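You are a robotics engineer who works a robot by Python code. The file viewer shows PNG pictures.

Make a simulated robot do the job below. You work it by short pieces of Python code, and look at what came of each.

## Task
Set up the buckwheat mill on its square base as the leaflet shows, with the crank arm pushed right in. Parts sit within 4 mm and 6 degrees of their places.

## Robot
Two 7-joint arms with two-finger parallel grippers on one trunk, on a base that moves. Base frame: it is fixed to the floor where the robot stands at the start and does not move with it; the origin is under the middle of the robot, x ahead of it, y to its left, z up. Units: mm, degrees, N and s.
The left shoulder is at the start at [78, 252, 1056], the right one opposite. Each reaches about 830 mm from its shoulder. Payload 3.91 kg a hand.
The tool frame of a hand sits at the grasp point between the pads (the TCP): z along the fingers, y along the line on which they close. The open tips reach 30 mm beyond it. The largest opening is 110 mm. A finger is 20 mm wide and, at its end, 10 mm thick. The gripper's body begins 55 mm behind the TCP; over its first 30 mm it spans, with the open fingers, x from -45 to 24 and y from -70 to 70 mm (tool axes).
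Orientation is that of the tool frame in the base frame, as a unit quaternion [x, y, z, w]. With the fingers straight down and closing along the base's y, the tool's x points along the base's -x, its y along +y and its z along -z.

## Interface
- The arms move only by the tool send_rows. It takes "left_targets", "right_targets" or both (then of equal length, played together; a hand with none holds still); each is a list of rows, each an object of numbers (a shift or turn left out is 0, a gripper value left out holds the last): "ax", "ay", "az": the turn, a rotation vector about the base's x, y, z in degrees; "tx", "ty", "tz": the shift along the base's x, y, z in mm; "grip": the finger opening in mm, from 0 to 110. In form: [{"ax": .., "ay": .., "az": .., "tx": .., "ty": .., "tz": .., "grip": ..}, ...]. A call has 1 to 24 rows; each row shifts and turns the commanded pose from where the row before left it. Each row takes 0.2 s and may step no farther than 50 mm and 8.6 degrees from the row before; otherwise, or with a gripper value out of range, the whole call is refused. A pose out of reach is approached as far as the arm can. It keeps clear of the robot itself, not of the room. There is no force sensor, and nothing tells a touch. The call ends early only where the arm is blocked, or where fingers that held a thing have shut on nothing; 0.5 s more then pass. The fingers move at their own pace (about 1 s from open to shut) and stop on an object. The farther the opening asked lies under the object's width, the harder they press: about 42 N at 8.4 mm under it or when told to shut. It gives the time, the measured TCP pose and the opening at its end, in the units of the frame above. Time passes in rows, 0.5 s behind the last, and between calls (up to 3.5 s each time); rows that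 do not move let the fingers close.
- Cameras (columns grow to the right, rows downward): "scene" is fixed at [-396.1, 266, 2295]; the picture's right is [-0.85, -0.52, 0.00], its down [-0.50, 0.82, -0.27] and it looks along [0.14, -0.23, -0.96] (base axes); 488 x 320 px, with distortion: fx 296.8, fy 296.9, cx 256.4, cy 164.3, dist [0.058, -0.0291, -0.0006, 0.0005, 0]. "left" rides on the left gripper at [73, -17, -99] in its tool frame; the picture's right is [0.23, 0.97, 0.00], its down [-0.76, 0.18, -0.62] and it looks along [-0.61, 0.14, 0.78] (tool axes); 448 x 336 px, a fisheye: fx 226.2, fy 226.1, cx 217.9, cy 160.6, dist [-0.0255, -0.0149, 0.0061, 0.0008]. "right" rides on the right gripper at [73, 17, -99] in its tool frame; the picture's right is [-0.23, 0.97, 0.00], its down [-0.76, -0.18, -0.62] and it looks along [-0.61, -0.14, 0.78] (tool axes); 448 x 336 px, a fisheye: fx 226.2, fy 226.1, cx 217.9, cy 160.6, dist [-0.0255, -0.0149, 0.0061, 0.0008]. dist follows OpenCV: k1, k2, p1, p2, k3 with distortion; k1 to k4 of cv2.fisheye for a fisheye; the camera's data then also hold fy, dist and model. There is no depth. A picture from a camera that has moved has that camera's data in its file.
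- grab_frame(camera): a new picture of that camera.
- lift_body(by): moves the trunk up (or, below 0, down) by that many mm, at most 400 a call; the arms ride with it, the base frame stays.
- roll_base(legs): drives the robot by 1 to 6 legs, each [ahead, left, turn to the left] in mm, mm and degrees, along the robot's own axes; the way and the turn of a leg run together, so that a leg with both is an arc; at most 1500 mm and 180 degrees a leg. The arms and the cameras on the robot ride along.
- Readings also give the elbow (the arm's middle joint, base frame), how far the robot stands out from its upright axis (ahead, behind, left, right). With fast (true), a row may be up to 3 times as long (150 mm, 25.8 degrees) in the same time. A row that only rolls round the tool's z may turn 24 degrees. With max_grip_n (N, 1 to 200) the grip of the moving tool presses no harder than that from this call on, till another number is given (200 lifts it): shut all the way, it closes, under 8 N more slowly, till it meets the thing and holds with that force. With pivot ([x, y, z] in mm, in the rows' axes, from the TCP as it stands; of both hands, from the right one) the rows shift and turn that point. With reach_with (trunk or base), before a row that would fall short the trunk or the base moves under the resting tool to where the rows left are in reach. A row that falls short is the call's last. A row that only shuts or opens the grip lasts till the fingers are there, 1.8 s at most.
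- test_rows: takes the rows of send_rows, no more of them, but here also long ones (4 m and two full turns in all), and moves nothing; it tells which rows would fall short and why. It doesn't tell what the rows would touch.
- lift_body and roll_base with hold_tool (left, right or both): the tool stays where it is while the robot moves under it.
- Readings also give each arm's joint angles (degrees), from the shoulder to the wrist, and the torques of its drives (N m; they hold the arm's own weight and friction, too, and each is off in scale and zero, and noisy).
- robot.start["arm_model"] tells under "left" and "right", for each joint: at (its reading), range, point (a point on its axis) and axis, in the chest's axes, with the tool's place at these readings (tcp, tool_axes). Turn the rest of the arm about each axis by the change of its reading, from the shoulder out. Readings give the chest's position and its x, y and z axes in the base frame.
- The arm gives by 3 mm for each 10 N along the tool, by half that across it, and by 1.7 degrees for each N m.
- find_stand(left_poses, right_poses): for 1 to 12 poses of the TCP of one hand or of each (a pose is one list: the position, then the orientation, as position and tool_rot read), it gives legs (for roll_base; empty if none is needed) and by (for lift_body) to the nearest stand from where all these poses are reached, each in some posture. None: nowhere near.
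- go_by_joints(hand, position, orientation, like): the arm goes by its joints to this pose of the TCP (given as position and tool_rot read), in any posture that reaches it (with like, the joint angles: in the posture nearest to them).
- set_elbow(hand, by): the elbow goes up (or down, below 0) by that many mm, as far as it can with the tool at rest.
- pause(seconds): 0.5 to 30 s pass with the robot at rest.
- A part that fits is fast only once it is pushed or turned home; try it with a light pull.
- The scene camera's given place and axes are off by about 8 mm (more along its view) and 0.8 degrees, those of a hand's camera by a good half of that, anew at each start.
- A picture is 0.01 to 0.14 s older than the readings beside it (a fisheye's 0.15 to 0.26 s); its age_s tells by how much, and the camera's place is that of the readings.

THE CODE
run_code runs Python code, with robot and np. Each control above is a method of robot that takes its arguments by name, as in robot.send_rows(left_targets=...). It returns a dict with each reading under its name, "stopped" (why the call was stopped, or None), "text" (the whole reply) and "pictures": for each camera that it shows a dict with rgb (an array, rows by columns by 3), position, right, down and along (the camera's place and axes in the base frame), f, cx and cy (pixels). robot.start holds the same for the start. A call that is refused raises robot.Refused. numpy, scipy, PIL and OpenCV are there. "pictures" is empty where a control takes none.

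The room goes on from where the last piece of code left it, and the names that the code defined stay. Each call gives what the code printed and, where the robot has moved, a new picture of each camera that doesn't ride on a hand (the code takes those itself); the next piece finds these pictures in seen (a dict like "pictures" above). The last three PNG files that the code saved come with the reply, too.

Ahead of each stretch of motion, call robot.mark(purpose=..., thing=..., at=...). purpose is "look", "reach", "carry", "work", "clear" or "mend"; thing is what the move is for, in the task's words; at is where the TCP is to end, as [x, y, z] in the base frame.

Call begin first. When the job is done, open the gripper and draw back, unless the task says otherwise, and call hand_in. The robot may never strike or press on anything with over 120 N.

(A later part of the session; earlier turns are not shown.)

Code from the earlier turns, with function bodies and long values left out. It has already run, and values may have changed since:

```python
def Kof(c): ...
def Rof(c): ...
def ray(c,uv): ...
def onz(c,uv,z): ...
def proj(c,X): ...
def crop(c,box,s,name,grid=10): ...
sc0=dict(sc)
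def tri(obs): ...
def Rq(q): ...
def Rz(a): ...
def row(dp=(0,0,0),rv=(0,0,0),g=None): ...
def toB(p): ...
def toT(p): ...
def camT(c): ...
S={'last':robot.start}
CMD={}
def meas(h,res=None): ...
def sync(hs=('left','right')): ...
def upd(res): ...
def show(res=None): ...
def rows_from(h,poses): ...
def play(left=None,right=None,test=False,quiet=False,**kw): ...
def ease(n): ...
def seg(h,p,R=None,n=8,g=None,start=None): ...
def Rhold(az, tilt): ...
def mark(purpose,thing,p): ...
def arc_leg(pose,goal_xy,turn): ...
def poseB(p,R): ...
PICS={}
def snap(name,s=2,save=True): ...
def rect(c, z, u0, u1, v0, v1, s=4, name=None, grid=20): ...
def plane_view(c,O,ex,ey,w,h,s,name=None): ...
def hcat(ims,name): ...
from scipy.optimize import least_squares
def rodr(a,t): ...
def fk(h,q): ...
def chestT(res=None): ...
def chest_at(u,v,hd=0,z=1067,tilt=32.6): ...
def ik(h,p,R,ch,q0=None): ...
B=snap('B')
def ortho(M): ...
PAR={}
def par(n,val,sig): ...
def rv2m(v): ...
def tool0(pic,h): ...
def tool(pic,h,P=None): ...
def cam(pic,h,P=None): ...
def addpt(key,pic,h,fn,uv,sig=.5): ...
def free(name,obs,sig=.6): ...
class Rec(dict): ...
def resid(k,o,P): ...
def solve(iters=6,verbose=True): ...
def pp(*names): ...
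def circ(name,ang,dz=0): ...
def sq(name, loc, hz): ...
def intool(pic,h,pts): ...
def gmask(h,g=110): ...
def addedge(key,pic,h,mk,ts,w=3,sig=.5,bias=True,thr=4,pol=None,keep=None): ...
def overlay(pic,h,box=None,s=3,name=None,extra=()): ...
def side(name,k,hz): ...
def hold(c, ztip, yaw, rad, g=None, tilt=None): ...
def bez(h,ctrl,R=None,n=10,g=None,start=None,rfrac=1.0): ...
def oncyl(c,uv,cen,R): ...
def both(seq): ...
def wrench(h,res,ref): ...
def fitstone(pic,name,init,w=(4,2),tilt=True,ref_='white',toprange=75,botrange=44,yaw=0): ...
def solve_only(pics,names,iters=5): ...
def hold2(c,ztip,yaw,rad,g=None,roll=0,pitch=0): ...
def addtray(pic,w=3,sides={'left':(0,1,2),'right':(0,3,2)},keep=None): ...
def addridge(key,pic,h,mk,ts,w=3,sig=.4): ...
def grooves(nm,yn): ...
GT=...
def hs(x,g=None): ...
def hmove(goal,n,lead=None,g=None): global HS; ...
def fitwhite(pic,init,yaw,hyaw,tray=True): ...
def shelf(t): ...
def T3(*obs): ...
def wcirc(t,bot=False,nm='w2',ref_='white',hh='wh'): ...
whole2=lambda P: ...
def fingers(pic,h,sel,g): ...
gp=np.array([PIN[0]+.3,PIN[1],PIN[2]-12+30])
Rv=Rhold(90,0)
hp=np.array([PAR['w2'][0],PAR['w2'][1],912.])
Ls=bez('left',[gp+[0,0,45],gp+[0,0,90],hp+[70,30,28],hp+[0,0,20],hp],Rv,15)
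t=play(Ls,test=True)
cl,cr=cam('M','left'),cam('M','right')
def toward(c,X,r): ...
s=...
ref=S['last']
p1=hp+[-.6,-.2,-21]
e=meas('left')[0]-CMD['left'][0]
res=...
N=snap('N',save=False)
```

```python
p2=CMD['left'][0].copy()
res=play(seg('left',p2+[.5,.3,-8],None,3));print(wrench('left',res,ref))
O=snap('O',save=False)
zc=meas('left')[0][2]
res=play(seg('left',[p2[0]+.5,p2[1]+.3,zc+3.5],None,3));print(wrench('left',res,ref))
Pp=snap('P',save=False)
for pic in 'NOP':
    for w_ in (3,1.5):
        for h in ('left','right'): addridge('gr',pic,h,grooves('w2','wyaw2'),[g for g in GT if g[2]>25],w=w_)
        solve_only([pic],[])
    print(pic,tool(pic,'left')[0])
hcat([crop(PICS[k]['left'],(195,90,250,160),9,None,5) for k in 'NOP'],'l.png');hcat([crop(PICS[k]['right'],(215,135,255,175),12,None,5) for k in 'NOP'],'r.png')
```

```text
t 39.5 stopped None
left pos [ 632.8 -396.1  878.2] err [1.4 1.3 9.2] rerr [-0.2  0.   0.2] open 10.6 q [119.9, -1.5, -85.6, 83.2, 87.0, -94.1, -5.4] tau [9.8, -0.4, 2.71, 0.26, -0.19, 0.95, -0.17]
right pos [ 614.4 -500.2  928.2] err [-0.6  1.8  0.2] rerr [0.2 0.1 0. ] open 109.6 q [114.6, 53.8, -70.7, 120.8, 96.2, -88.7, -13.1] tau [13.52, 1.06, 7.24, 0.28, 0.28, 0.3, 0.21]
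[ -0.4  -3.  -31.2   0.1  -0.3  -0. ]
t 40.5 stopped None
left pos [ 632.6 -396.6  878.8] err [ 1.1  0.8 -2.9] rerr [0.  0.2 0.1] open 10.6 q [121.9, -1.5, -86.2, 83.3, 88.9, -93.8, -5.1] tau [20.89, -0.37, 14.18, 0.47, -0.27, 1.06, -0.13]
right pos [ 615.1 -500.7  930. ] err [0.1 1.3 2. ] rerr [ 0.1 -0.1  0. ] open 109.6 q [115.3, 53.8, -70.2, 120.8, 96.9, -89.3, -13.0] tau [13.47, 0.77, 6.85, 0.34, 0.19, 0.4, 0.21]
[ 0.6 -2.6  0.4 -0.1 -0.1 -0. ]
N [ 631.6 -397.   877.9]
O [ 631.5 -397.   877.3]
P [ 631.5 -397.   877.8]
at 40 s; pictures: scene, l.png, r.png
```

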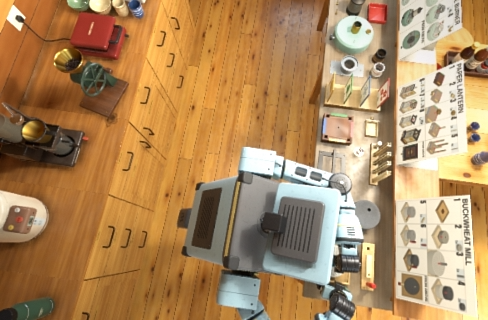

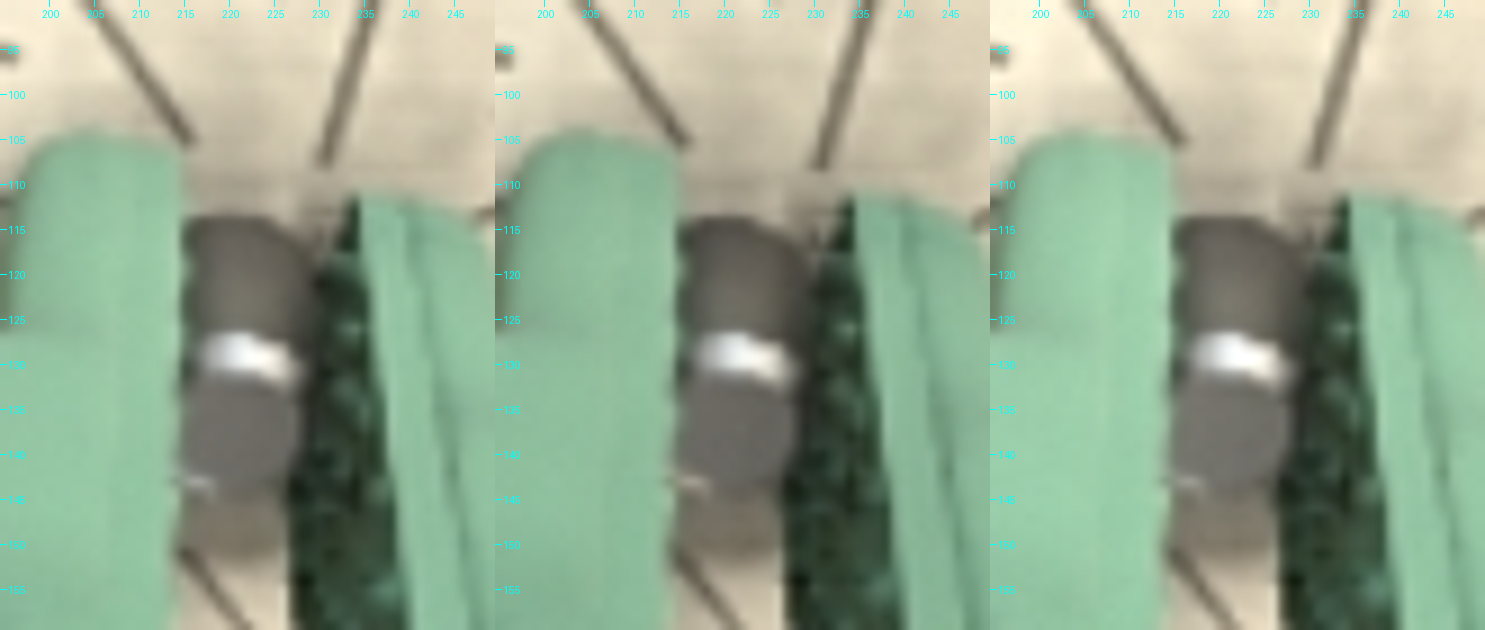

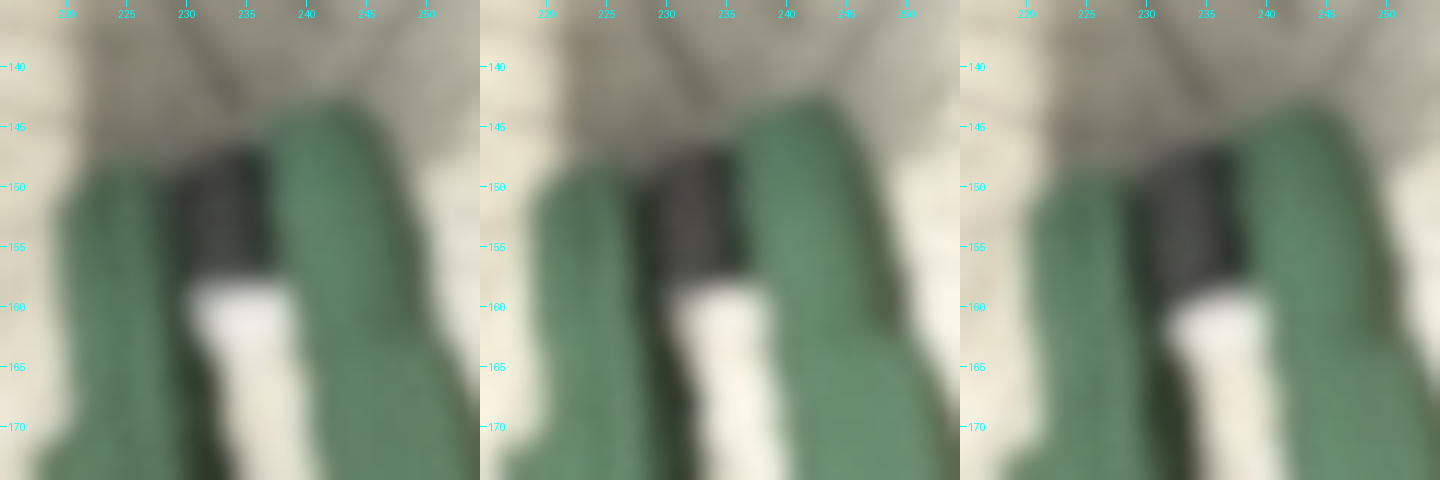

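```python
res=play(seg('left',CMD['left'][0]+[0,0,3],None,2));print(wrench('left',res,ref))
def locate(pic):
    for w_ in (3,1.5):
        for h in ('left','right'): addridge('gr',pic,h,grooves('w2','wyaw2'),[g for g in GT if g[2]>25],w=w_)
        solve_only([pic],[])
    print(pic,tool(pic,'left')[0])
Q=snap('Q',save=False);locate('Q')
hcat([crop(PICS[k]['left'],(195,90,250,160),9,None,5) for k in 'OPQ'],'l.png');hcat([crop(PICS[k]['right'],(215,135,255,175),12,None,5) for k in 'OPQ'],'r.png')
```

```text
t 41.1 stopped None
left pos [ 631.7 -397.   883.3] err [ 0.2  0.4 -1.4] rerr [0.  0.2 0.1] open 10.6 q [122.1, -1.6, -86.0, 83.3, 89.1, -94.0, -5.1] tau [21.86, -0.48, 14.6, 0.5, -0.1, 0.89, -0.1]
right pos [ 615.1 -500.6  929.5] err [0.1 1.4 1.5] rerr [0.2 0.1 0. ] open 109.6 q [115.3, 53.8, -70.3, 120.8, 96.8, -89.3, -13.0] tau [13.66, 0.98, 7.27, 0.38, 0.26, 0.32, 0.22]
[ 0.2 -2.6  2.7  0.   0.   0. ]
Q [ 631.5 -396.9  881.4]
at 41 s; pictures: scene, l.png, r.png
```

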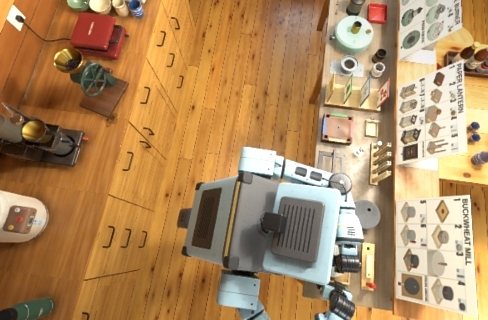

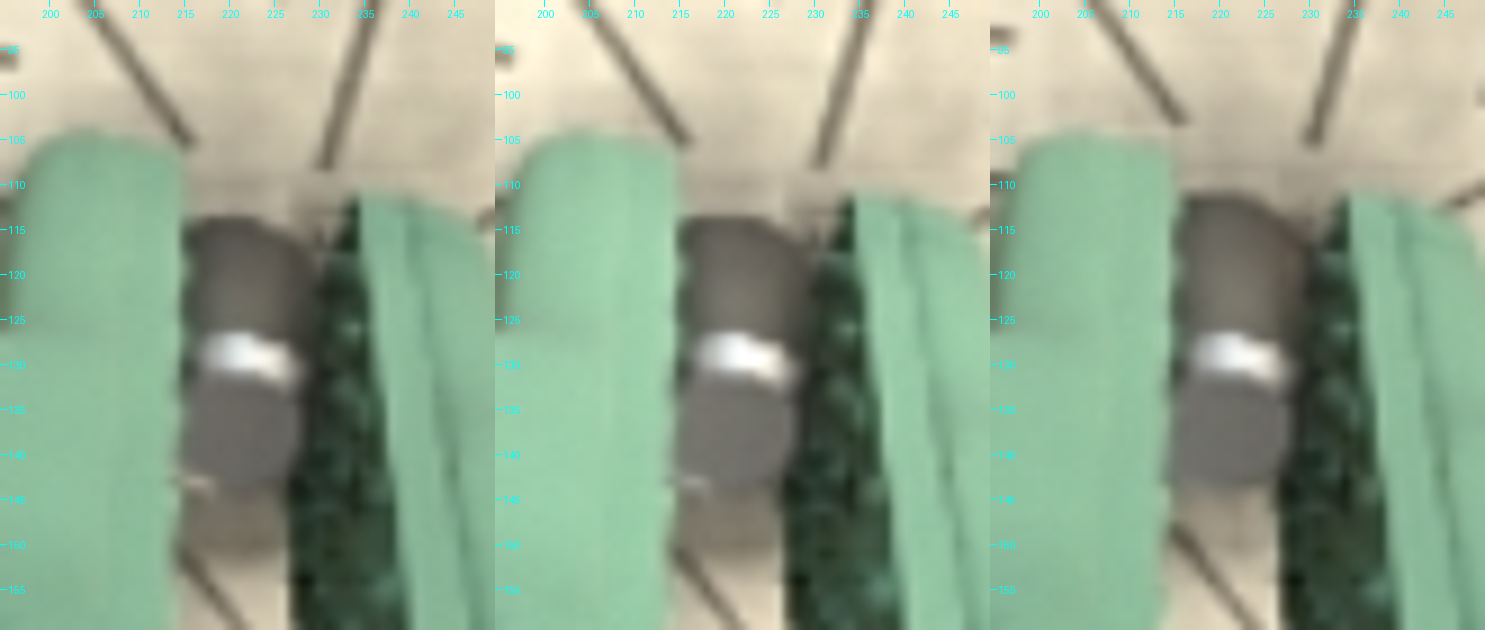

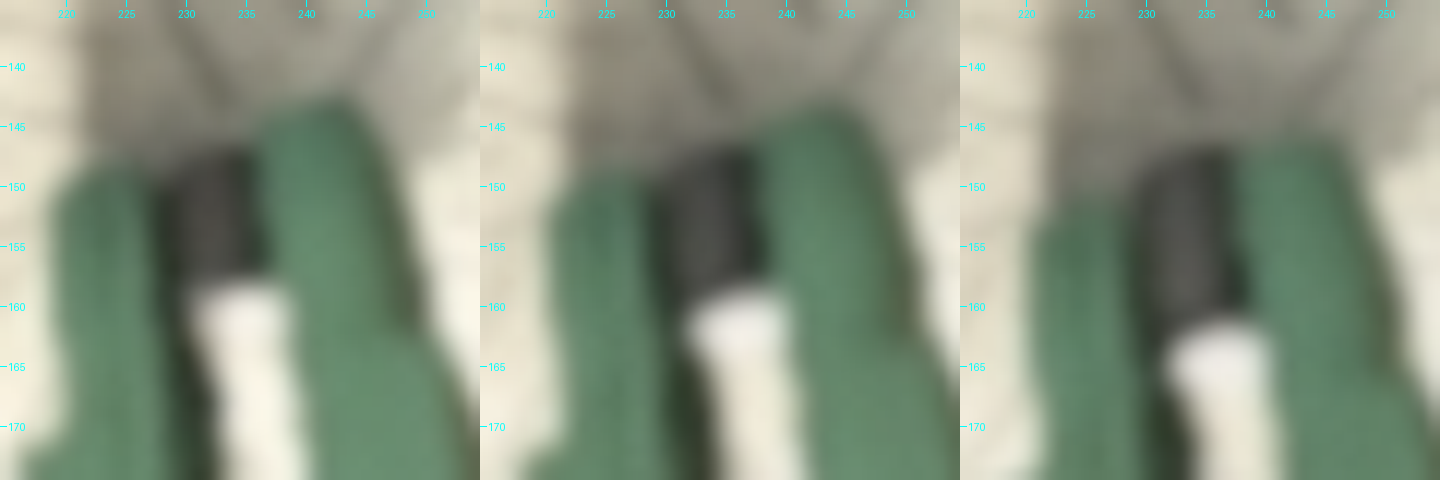

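```python
p3=CMD['left'][0]+[0,0,-1.5]
mark('work','steel pivot pin',p3)
res=play([(p3,Rv,24),(p3,Rv,24),(p3,Rv,24)])
U=snap('U',save=False);locate('U')
hcat([crop(PICS[k]['left'],(195,90,250,160),12,None,5) for k in 'OU'],'l.png');hcat([crop(PICS[k]['right'],(215,135,255,175),16,None,5) for k in 'OU'],'r.png')
```

```text
t 41.8 stopped None
left pos [ 631.5 -397.8  881.9] err [ 0.1 -0.4 -1.3] rerr [0.  0.2 0.1] open 24.3 q [122.0, -1.7, -86.1, 83.1, 89.0, -93.9, -5.2] tau [20.19, 0.82, 12.92, 0.96, -0.05, 0.39, -0.08]
right pos [ 615.5 -500.5  928.3] err [0.5 1.5 0.3] rerr [0.2 0.1 0. ] open 109.6 q [115.3, 53.8, -70.3, 120.8, 96.8, -89.3, -13.0] tau [13.83, 1.31, 7.14, 0.27, 0.27, 0.31, 0.2]
U [ 631.6 -398.6  881.8]
at 42 s; pictures: scene, l.png, r.png
```

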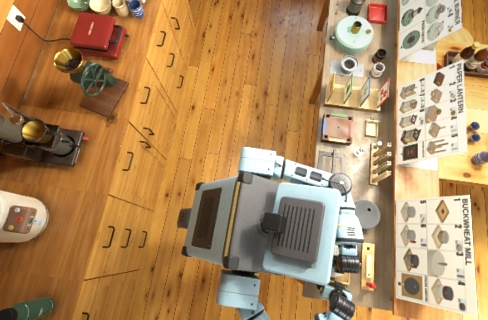

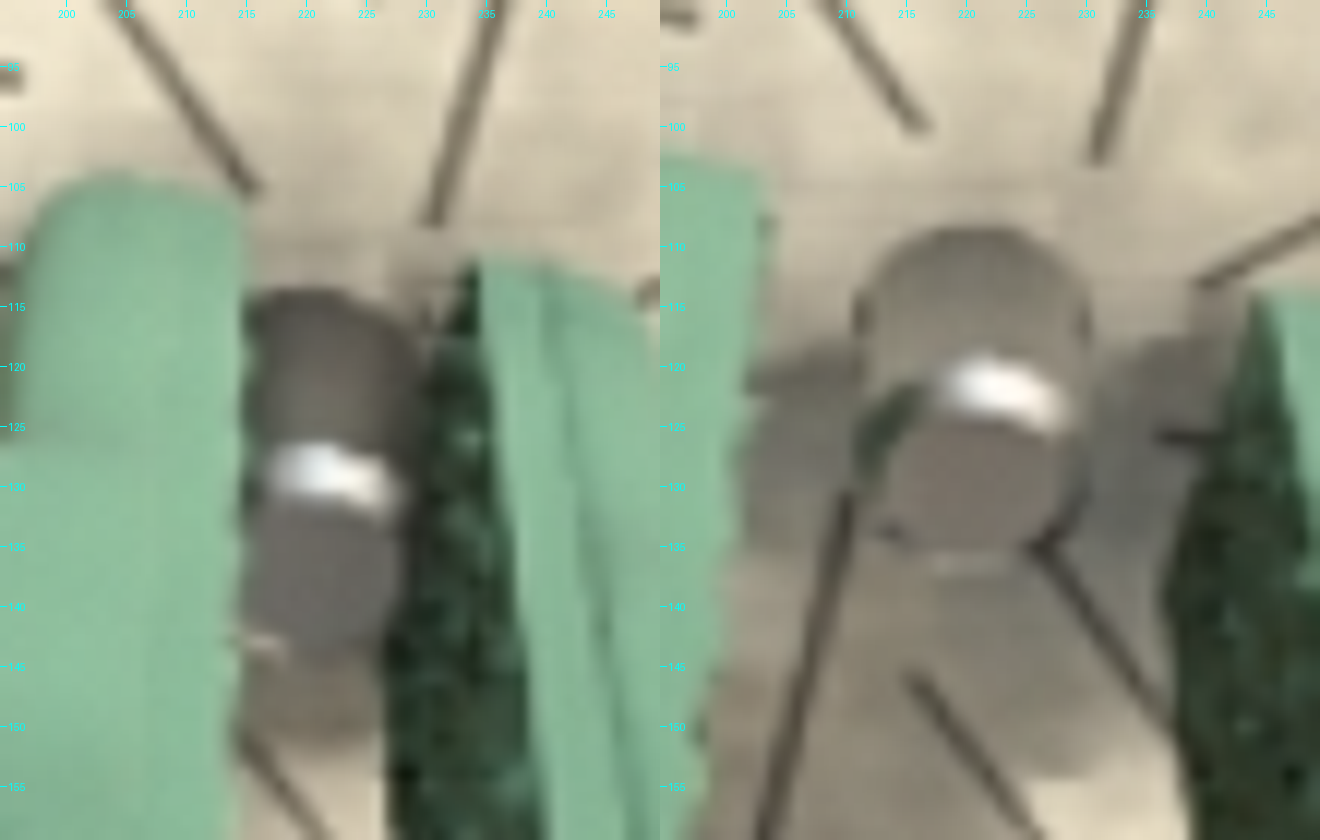

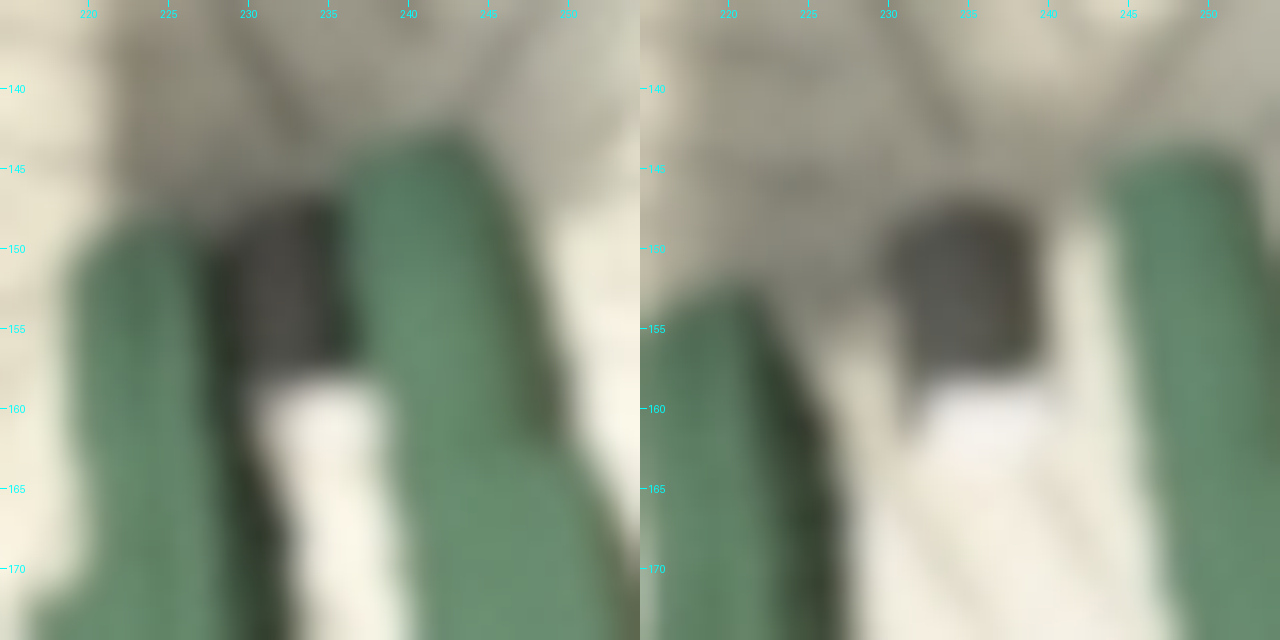

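```python
def pinh(pic,uv):
    c=cam(pic,'left');d=ray(c,uv)[0];P=c['position'];t=((PAR['w2'][:2]-P[:2])@d[:2])/(d[:2]@d[:2]);return P+d*t
print(pinh('O',(221.3,137.3)),pinh('U',(220.6,129.8)))
p4=p3+[0,1,0]
res=play([(p4,Rv,24),(p4,Rv,0),(p4,Rv,0)]+seg('left',p4+[0,0,-9],None,4,start=(p4,Rv)));print(wrench('left',res,ref))
V=snap('V',save=False);locate('V')
hcat([crop(PICS[k]['left'],(195,90,250,160),12,None,5) for k in 'UV'],'l.png');hcat([crop(PICS[k]['right'],(215,135,255,175),16,None,5) for k in 'UV'],'r.png')
```

```text
[ 631.9 -397.   863.3] [ 631.3 -397.2  862.1]
t 43.6 stopped None
left pos [ 631.9 -395.6  881.6] err [0.4 0.8 7.4] rerr [-0.1 -0.1  0.1] open 10.3 q [121.8, -1.5, -86.0, 83.3, 88.6, -93.9, -5.1] tau [11.26, -0.02, 4.25, 0.49, -0.23, 0.8, -0.07]
right pos [ 614.6 -500.2  928.9] err [-0.4  1.8  0.9] rerr [ 0.1 -0.1  0.1] open 109.6 q [115.2, 53.8, -70.3, 120.8, 96.8, -89.2, -13.0] tau [13.67, 1.04, 7.3, 0.51, 0.28, 0.34, 0.18]
[ -0.7  -1.3 -26.8  -0.1  -0.3   0.1]
V [ 631.4 -397.   881.6]
at 44 s; pictures: scene, l.png, r.png
```

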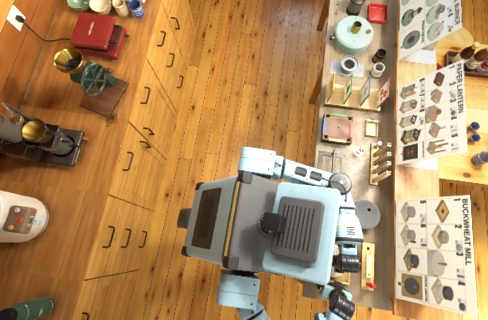

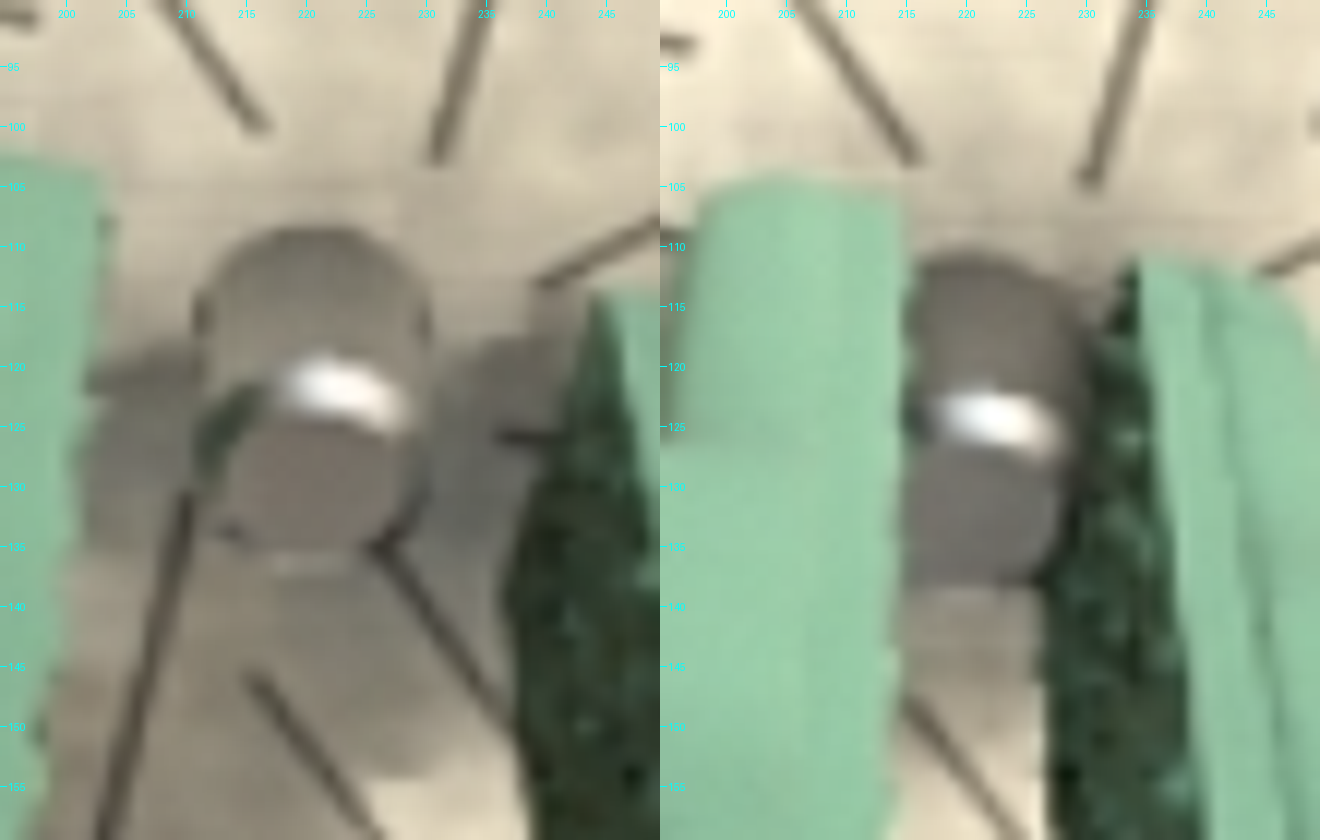

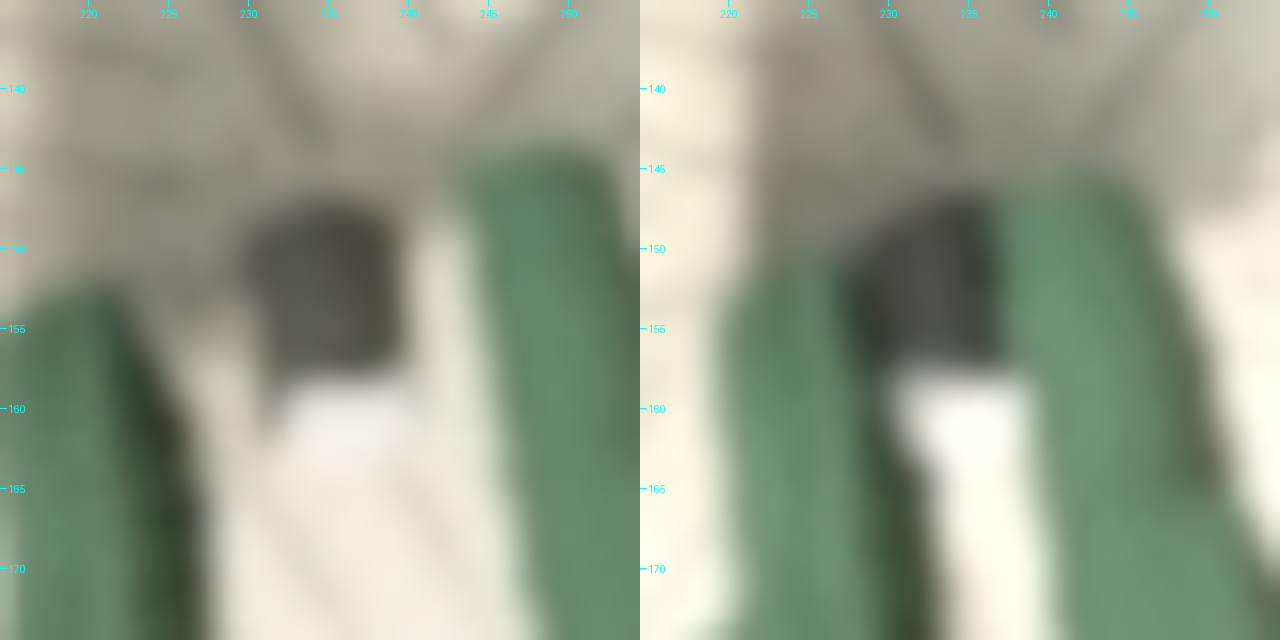

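```python
res=play(seg('left',p4+[0,0,3.5],None,4));print(wrench('left',res,ref))
Wp=snap('W',save=False);locate('W')
hcat([crop(PICS[k]['left'],(195,90,250,160),12,None,5) for k in 'VW'],'l.png')
```

```text
t 44.7 stopped None
left pos [ 631.5 -396.9  885.7] err [ 0.  -0.5 -1. ] rerr [0.  0.2 0.1] open 10.3 q [122.1, -1.5, -85.6, 83.3, 89.0, -94.4, -5.1] tau [21.04, 0.16, 13.13, 0.51, 0.05, 0.29, -0.11]
right pos [ 614.4 -501.5  928. ] err [-0.6  0.5  0. ] rerr [0.2 0.1 0. ] open 109.6 q [115.3, 53.8, -70.2, 120.8, 96.8, -89.3, -13.0] tau [14.11, 0.83, 7.18, 0.43, 0.29, 0.35, 0.22]
[-0.4 -0.4  0.4  0.2  0.1  0. ]
W [ 631.6 -396.8  883.2]
at 45 s; pictures: scene, l.png
```

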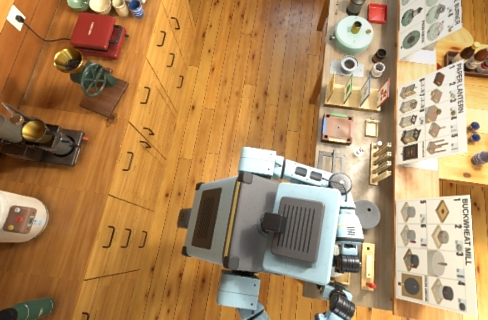

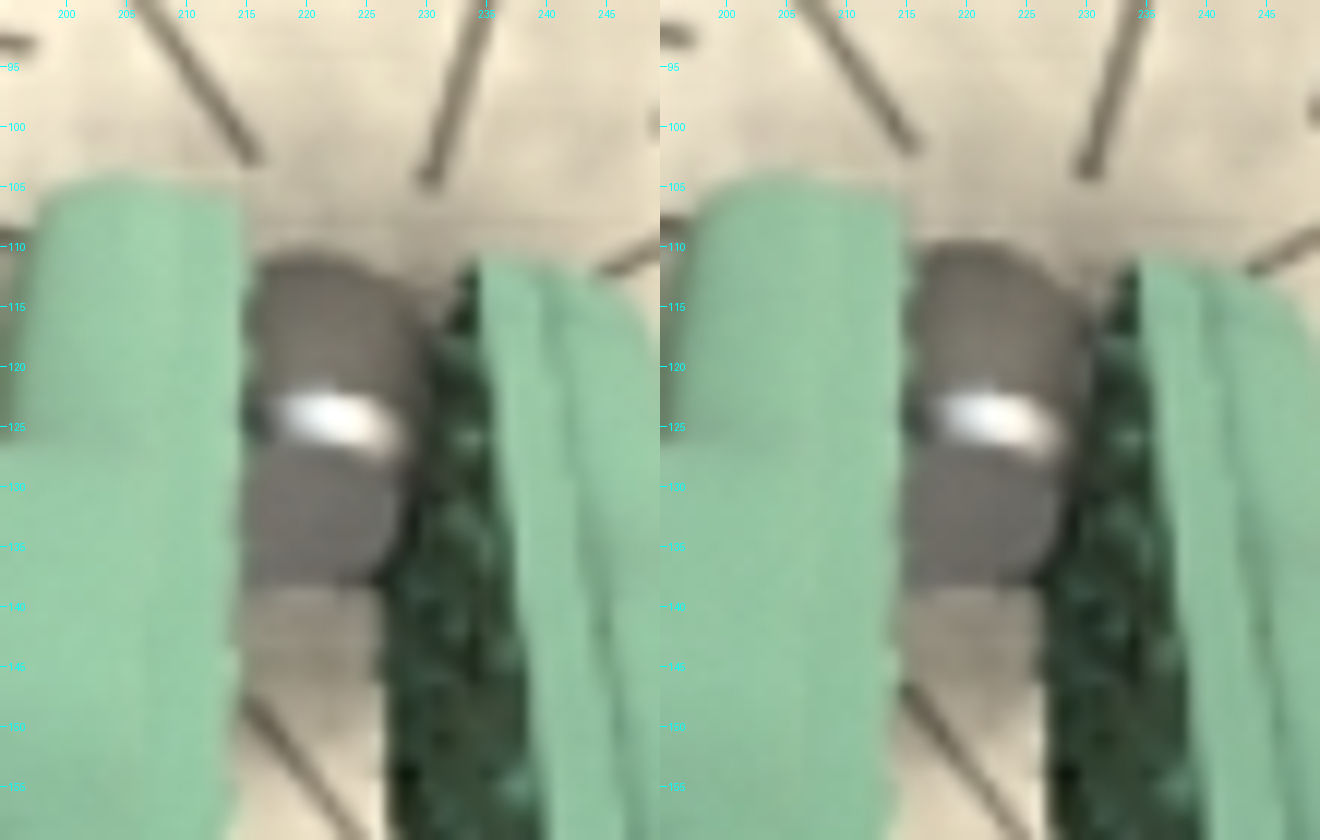

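```python
res=play(seg('left',p4+[0,0,-15],None,6));print(wrench('left',res,ref))
X_=snap('X',save=False);locate('X')
hcat([crop(PICS[k]['left'],(195,90,250,160),12,None,5) for k in 'VX'],'l.png')
# the lantern post next to the dark stone
print(onz(cam('B','left'),[(384,10),(397.5,22.5),(389.5,8),(395,2)],793),onz(cam('S','scene'),[(374,181.5)],793))
hcat([crop(B['left'],(370,0,440,60),10,None),crop(sc0,(360,135,400,195),10,None)],'r.png')
```

```text
t 46.3 stopped None
left pos [ 631.5 -397.6  879. ] err [ 0.1 -1.2 10.8] rerr [-0.3 -0.2  0. ] open 10.3 q [121.3, -1.5, -85.8, 83.5, 87.9, -93.7, -5.1] tau [8.57, 0.66, 0.52, 0.66, -0.04, 0.46, -0.06]
right pos [ 614.  -501.7  929.2] err [-1.   0.3  1.2] rerr [ 0.1 -0.1  0. ] open 109.6 q [115.2, 53.8, -70.3, 120.8, 96.8, -89.2, -13.0] tau [14.0, 1.23, 7.18, 0.29, 0.32, 0.3, 0.18]
[ -2.3   1.2 -35.5  -0.2  -0.5   0.1]
X [ 631.3 -397.8  879.6]
[[809.6   6.2 793. ]
 [846.    3.6 793. ]
 [817.3  15.9 793. ]
 [821.4  32.3 793. ]] [827.1  20.7 793. ]
at 46 s; pictures: scene, l.png, r.png
```

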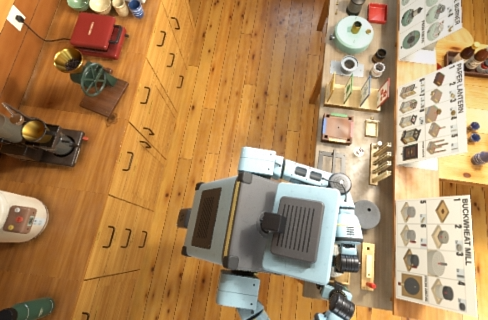

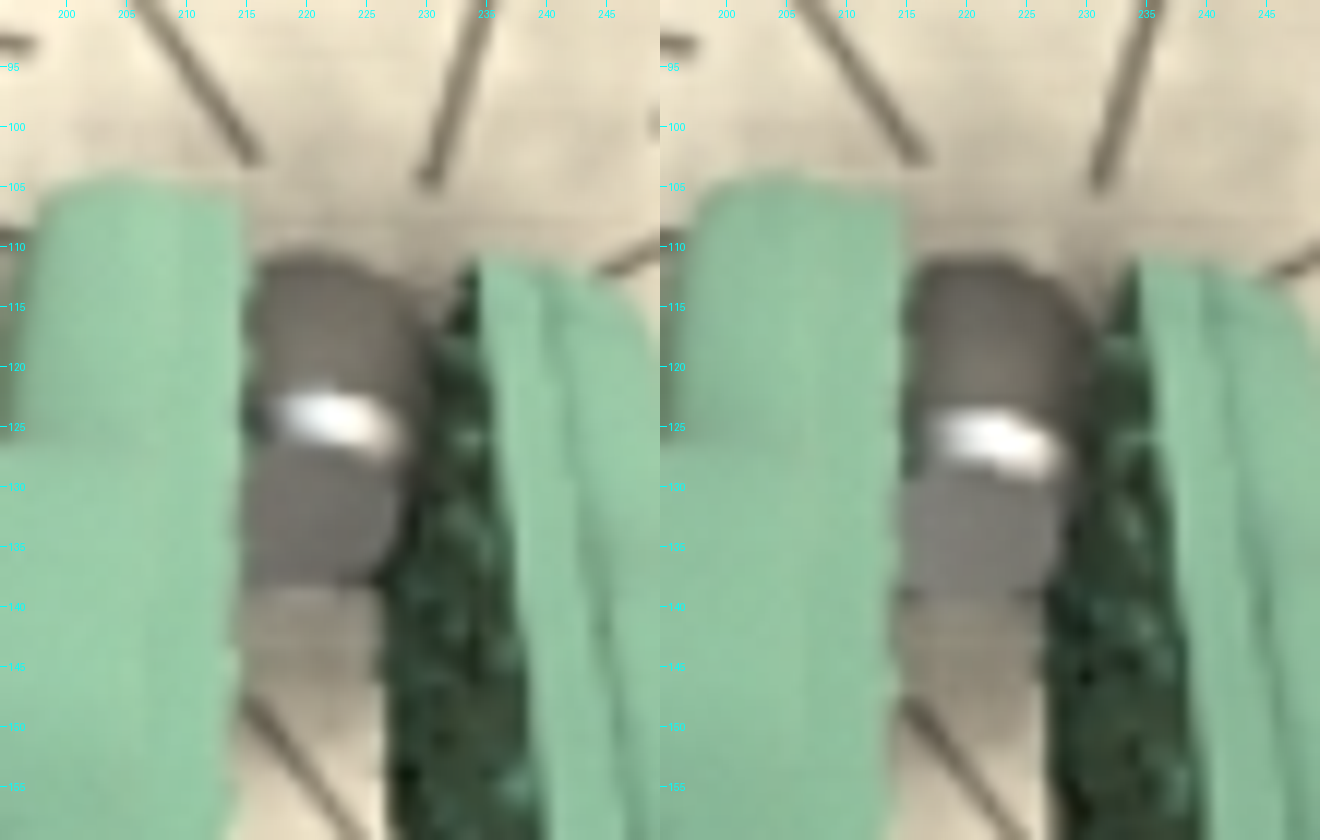

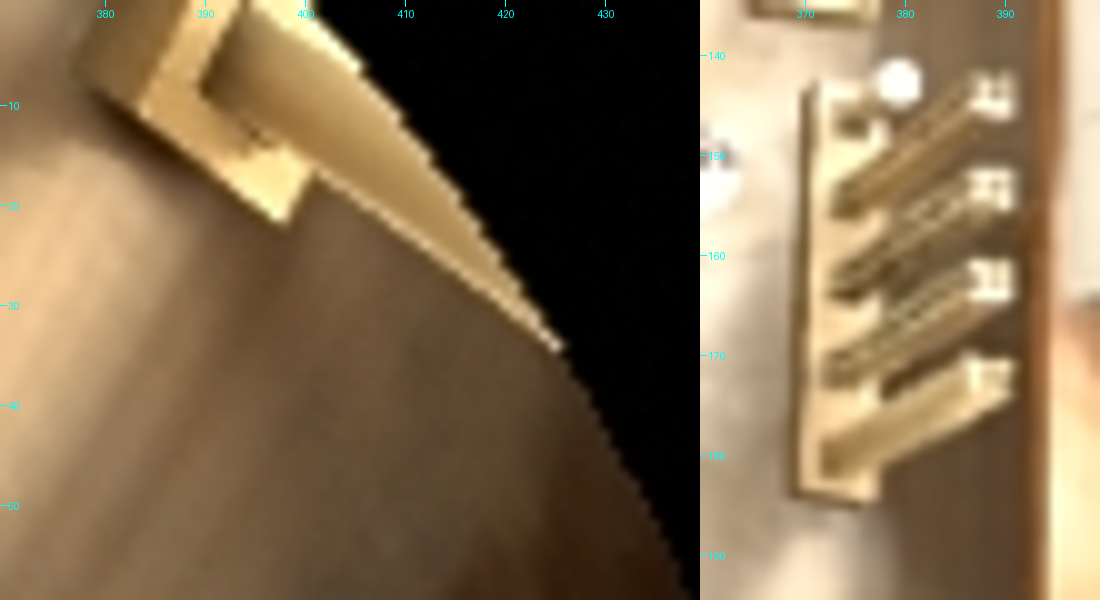

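```python
DK=PAR['dark'][:2].copy()
X=oncyl(cam('C','right'),[(83,120),(104,123.8),(99.8,135.8),(78.5,131.3)],PAR['dark'],70)
print(X,np.degrees(np.arctan2(X[:,1]-DK[1],X[:,0]-DK[0])),np.degrees(np.arctan2(PAR['feed'][1]-DK[1],PAR['feed'][0]-DK[0])),DK)
Y0=19
H1=hold(DK,862,Y0,60,92)
L1=[(p4+[0,0,-6],Rv,30),(p4+[0,0,0],Rv,40),(p4+[0,0,10],Rv,50)]
L2=bez('left',[p4+[0,10,70],H1['left'][0]+[-15,-20,50],H1['left'][0]],H1['left'][1],14,g=92,start=L1[-1])
R2=bez('right',[CMD['right'][0]+[0,0,15],H1['right'][0]+[-40,-30,50],H1['right'][0]],H1['right'][1],14,g=92)
print(np.array([np.r_[a[0],b[0],np.linalg.norm((a[0]-b[0])[:2])] for a,b in zip(L2,R2)]))
t=play(L2,R2,test=True)
Hg=hold(DK,817,Y0,44)
for h in Hg: print(ik(h,Hg[h][0],Hg[h][1],chestT()))
if 'every row' in t['text']:
    mark('clear','steel pivot pin',L1[-1][0]);res=play(L1,quiet=True)
    mark('reach','dark upper millstone',hold(DK,817,Y0,57)['left'][0])
    res=play(L2,R2);Y=snap('Y')
```

```text
[[ 745.8 -223.3  808.7]
 [ 724.9 -209.5  808.9]
 [ 724.7 -209.3  826. ]
 [ 745.1 -223.1  825.2]] [-113.2 -133.9 -134.1 -113.8] 55.177617286803525 [ 773.4 -159. ]
[[ 632.  -393.7  900.5  615.8 -500.7  929.8  108.3]
 [ 634.3 -386.   908.9  619.  -495.4  931.9  110.5]
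 [ 639.  -371.4  917.1  625.8 -484.2  933.7  113.5]
 [ 646.7 -349.1  924.2  636.7 -466.2  935.1  117.5]
 [ 657.1 -319.4  929.3  651.9 -441.7  935.5  122.4]
 [ 670.  -283.8  932.   670.6 -411.7  934.8  127.9]
 [ 684.2 -244.9  932.   691.8 -378.4  932.6  133.7]
 [ 698.8 -205.7  929.5  713.9 -344.3  928.8  139.5]
 [ 712.7 -169.4  924.6  735.4 -312.3  923.6  144.7]
 [ 724.8 -138.6  917.9  754.9 -284.5  917.1  149. ]
 [ 734.4 -114.9  910.2  771.2 -262.5  909.7  152.1]
 [ 741.4  -98.9  902.2  783.9 -246.9  901.9  154. ]
 [ 745.8  -89.8  894.6  792.9 -237.2  894.6  154.8]
 [ 748.2  -85.8  888.4  798.6 -232.2  888.4  154.8]]
every row is in reach
(array([117.1,  42.9, -86.6,  89.9,  92.1, -76. , -24.8]), np.float64(0.0003583726062761693), np.float64(39.04535280350622))
(array([119.2, -17.1, -87.1,  21.6,  99.3, -83.4, -71.4]), np.float64(0.055194747205027386), np.float64(5.882791410697486))
t 50.7 stopped None
left pos [747.9 -83.7 886.3] err [-0.4  2.2 -2.1] rerr [-0.3  0.2 -0. ] open 92.3 q [113.7, 44.7, -75.0, 91.3, 90.6, -85.2, -25.4] tau [21.0, 1.15, 13.47, 1.51, 0.09, 0.65, -0.05]
right pos [ 798.1 -231.4  889.2] err [-0.5  0.8  0.8] rerr [-0.1  0.2 -0.2] open 91.5 q [121.0, -15.1, -76.5, 23.9, 91.0, -89.4, -70.3] tau [21.6, 0.59, 2.78, 2.39, 0.34, 0.26, 0.25]
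at 51 s; pictures: scene, l.png, r.png
```

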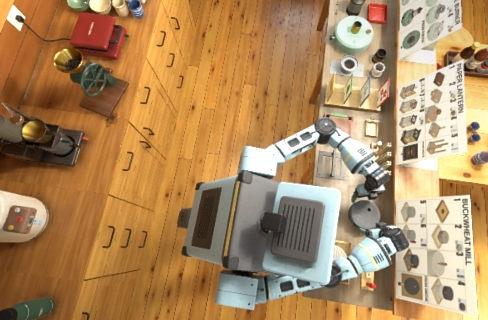

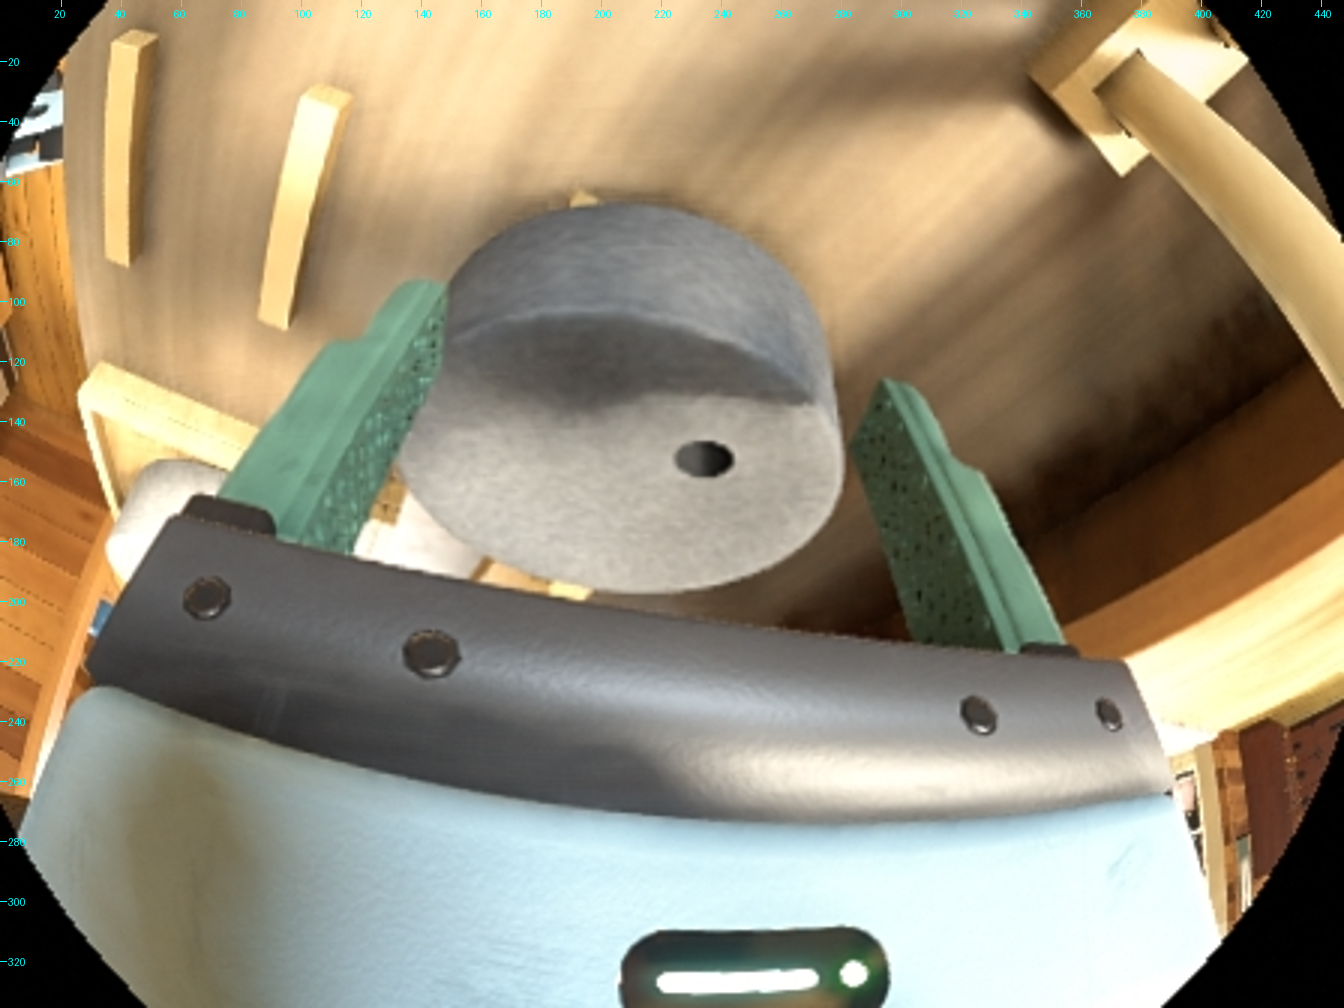

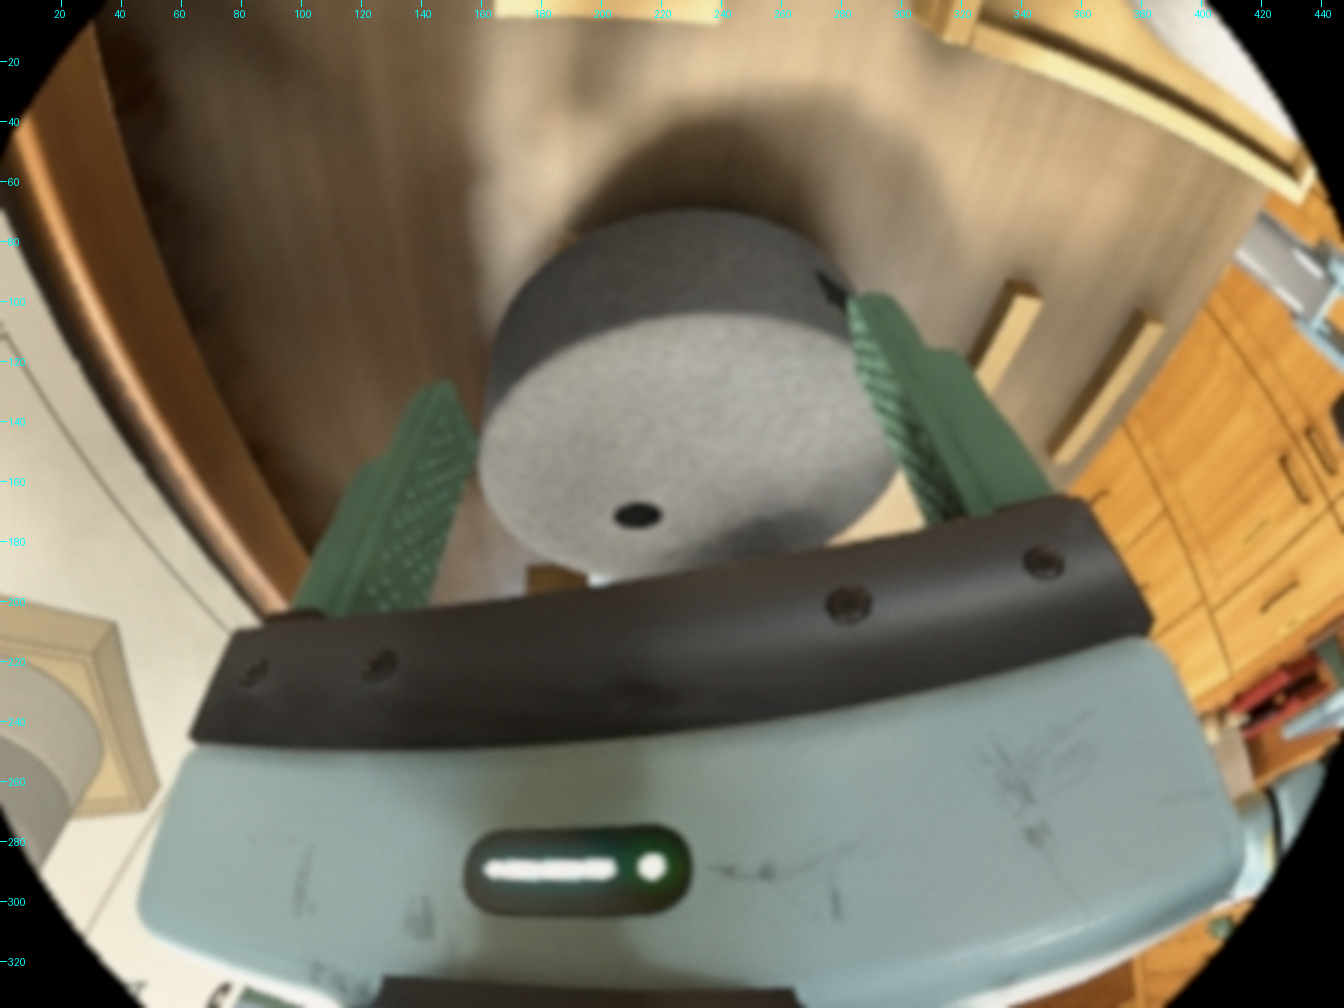

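```python
for w_ in (3,1.5):
    for h,az in (('left',109),('right',-71)):
        addedge('dtop','Y',h,lambda t:circ('dark',t),np.arange(0,360,10) if h=='right' else np.arange(-160,20,10),w=w_)
        addedge('dbot','Y',h,lambda t:circ('dark',t,'dh'),az+np.arange(-48,49,8),w=w_,bias='dtop')
    addpt('feed','Y','left',lambda P:P['feed'],(234.5,152.6),.5);addpt('feed','Y','right',lambda P:P['feed'],(212.2,171.4),.5)
    solve_only(['Y'],['dark','feed'])
solve(3,1.5);pp('dark','feed','dh','w2','d_Y_left','d_Y_right','m_left','m_right')
DK=PAR['dark'][:2].copy();print(np.degrees(np.arctan2(PAR['feed'][1]-DK[1],PAR['feed'][0]-DK[0])),chestT())
seqA=[hold(DK,862+(817-862)*s,Y0,60-1*s,92) for s in ease(5)]+[hold(DK,817,Y0,r_,g_) for r_,g_ in ((58.5,85),(57,78),(54,78),(50,78),(47,78),(44.5,78))]
seqB=[hold(DK+np.array([-12,0])*s*s,817+45*s,Y0,44.5) for s in ease(7)]
t=play(*both(seqA+seqB),test=True)
print(S['last']['text'])
```

```text
dark [773.28, -159.11, 841.02, 69.48] +- [0.33, 0.35, 0.47, 0.21]
feed [790.12, -134.54, 837.56] +- [0.46, 0.49, 0.57]
dh [49.91] +- [0.23]
w2 [631.4, -397.24, 845.61, 0.22, 0.06] +- [0.17, 0.22, 0.43, 0.08, 0.07]
d_Y_left [0.05, -0.57, 0.62, -0.02, -0.01, -0.01] +- [0.38, 0.44, 0.45, 0.09, 0.09, 0.1]
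d_Y_right [0.48, 0.26, -0.32, 0.05, -0.03, -0.02] +- [0.37, 0.47, 0.43, 0.09, 0.09, 0.1]
m_left [-1.85, -0.57, 6.68, -0.88, 0.07, -0.23] +- [0.22, 0.35, 0.45, 0.07, 0.07, 0.06]
m_right [0.17, 2.11, -5.29, -0.26, 0.19, 0.09] +- [0.3, 0.39, 0.51, 0.07, 0.07, 0.06]
55.57460551784808 (array([ 225.6, -306.3, 1068.1]), array([[ 0.8,  0. ,  0.5],
       [-0. ,  1. , -0. ],
       [-0.5, -0. ,  0.8]]))
right hand would fall short: row 9, 10 (row 9: the arm would meet the robot's body; short by 4.0 mm and 0.0 degrees; another posture of the arm reaches the last pose; with reach_with the robot looks for a place from which the rows are in reach)
time: 50.7
left_position: [-719.2, -221.5, 886.3]
left_tool_rot: [0.907, -0.399, -0.12, -0.056]
left_opening: 92.3
left_joint angles: [113.7, 44.7, -75.0, 91.3, 90.6, -85.2, -25.4]
left_joint torques: [21.0, 1.15, 13.47, 1.51, 0.09, 0.65, -0.05]
left_elbow: [-393.3, -342.3, 1028.6]
right_position: [-824.2, -106.0, 889.2]
right_tool_rot: [0.401, 0.907, -0.051, 0.12]
right_opening: 91.5
right_joint angles: [121.0, -15.1, -76.5, 23.9, 91.0, -89.4, -70.3]
right_joint torques: [21.6, 0.59, 2.78, 2.39, 0.34, 0.26, 0.25]
right_elbow: [-686.7, 185.1, 1057.3]
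left joints allow a turn about the tool's z of: [140.0, -190.0]
right joints allow a turn about the tool's z of: [0.0, -100.0]
trunk travel left (down, up): [-319.0, 195.0]
robot x, y, heading: [-276.7, 217.1, -156.6]
stands out: [706.0, 312.0, 541.0, 319.0]
chest position: [-329.0, 191.0, 1068.1]
chest axes: [[-0.7738, -0.3352, -0.5375], [0.3975, -0.9176, -0.0001], [-0.4932, -0.2138, 0.8432]]
at 51 s; pictures: scene
```

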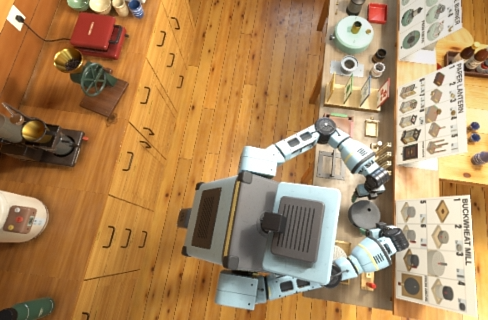

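```python
for st in [(167,-269,0),(175,-269,0)]:
    print(st,[ (lambda r:(round(r[1],1),round(r[2])))(ik('right',p,R,chest_at(*st))) for p,R in [Hg['right'][:2],([490,-397,897],Rhold(180,0)),([490,-397,930],Rhold(180,0)),([520,-397,975],Rhold(-135,0)),([808,-410,828],Rhold(-90,0))]])
mark('reach','dark upper millstone',hold(DK,817,Y0,57)['left'][0])
res=upd(robot.roll_base(legs=[[3,40,0]],hold_tool='both'));show();print(chestT())
sync();CMD['left'][2]=CMD['right'][2]=92
t=play(*both(seqA+seqB),test=True)
Z=snap('Z',save=False)
for w_ in (3,1.5):
    for h,az in (('left',109),('right',-71)):
        addedge('dtop','Z',h,lambda t:circ('dark',t),np.arange(0,360,10) if h=='right' else np.arange(-160,20,10),w=w_)
        addedge('dbot','Z',h,lambda t:circ('dark',t,'dh'),az+np.arange(-48,49,8),w=w_,bias='dtop')
    solve_only(['Z'],[])
pp('d_Z_left','d_Z_right')
```

```text
(167, -269, 0) [(np.float64(0.0), 18), (np.float64(0.0), 4), (np.float64(0.0), 5), (np.float64(0.0), 13), (np.float64(0.0), 32)]
(175, -269, 0) [(np.float64(0.0), 20), (np.float64(0.0), 3), (np.float64(0.0), 4), (np.float64(0.0), 12), (np.float64(0.0), 32)]
t 52.5 stopped None
left pos [747.5 -86.2 887.8] err [-0.7 -0.4 -0.6] rerr [-0.3  0.2 -0. ] open 92.3 q [115.1, 40.4, -77.0, 92.0, 90.1, -84.2, -20.3] tau [21.66, 1.36, 13.5, 1.35, 0.12, 0.58, -0.1]
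right pos [ 797.9 -231.9  888.7] err [-0.7  0.3  0.3] rerr [-0.1  0.2 -0.2] open 91.5 q [118.8, -3.3, -75.9, 42.3, 90.4, -90.3, -63.7] tau [21.88, -0.68, 5.13, 1.69, 0.48, 0.16, 0.15]
(array([ 228.1, -267.7, 1067.6]), array([[ 0.8,  0. ,  0.5],
       [-0. ,  1. , -0. ],
       [-0.5, -0. ,  0.8]]))
every row is in reach
d_Z_left [0.34, 1.28, -1.03, 0.06, -0.0, 0.03] +- [0.3, 0.38, 0.4, 0.09, 0.09, 0.1]
d_Z_right [0.48, 0.01, -0.3, 0.05, -0.07, -0.02] +- [0.26, 0.4, 0.38, 0.09, 0.09, 0.1]
at 52 s; pictures: scene
```

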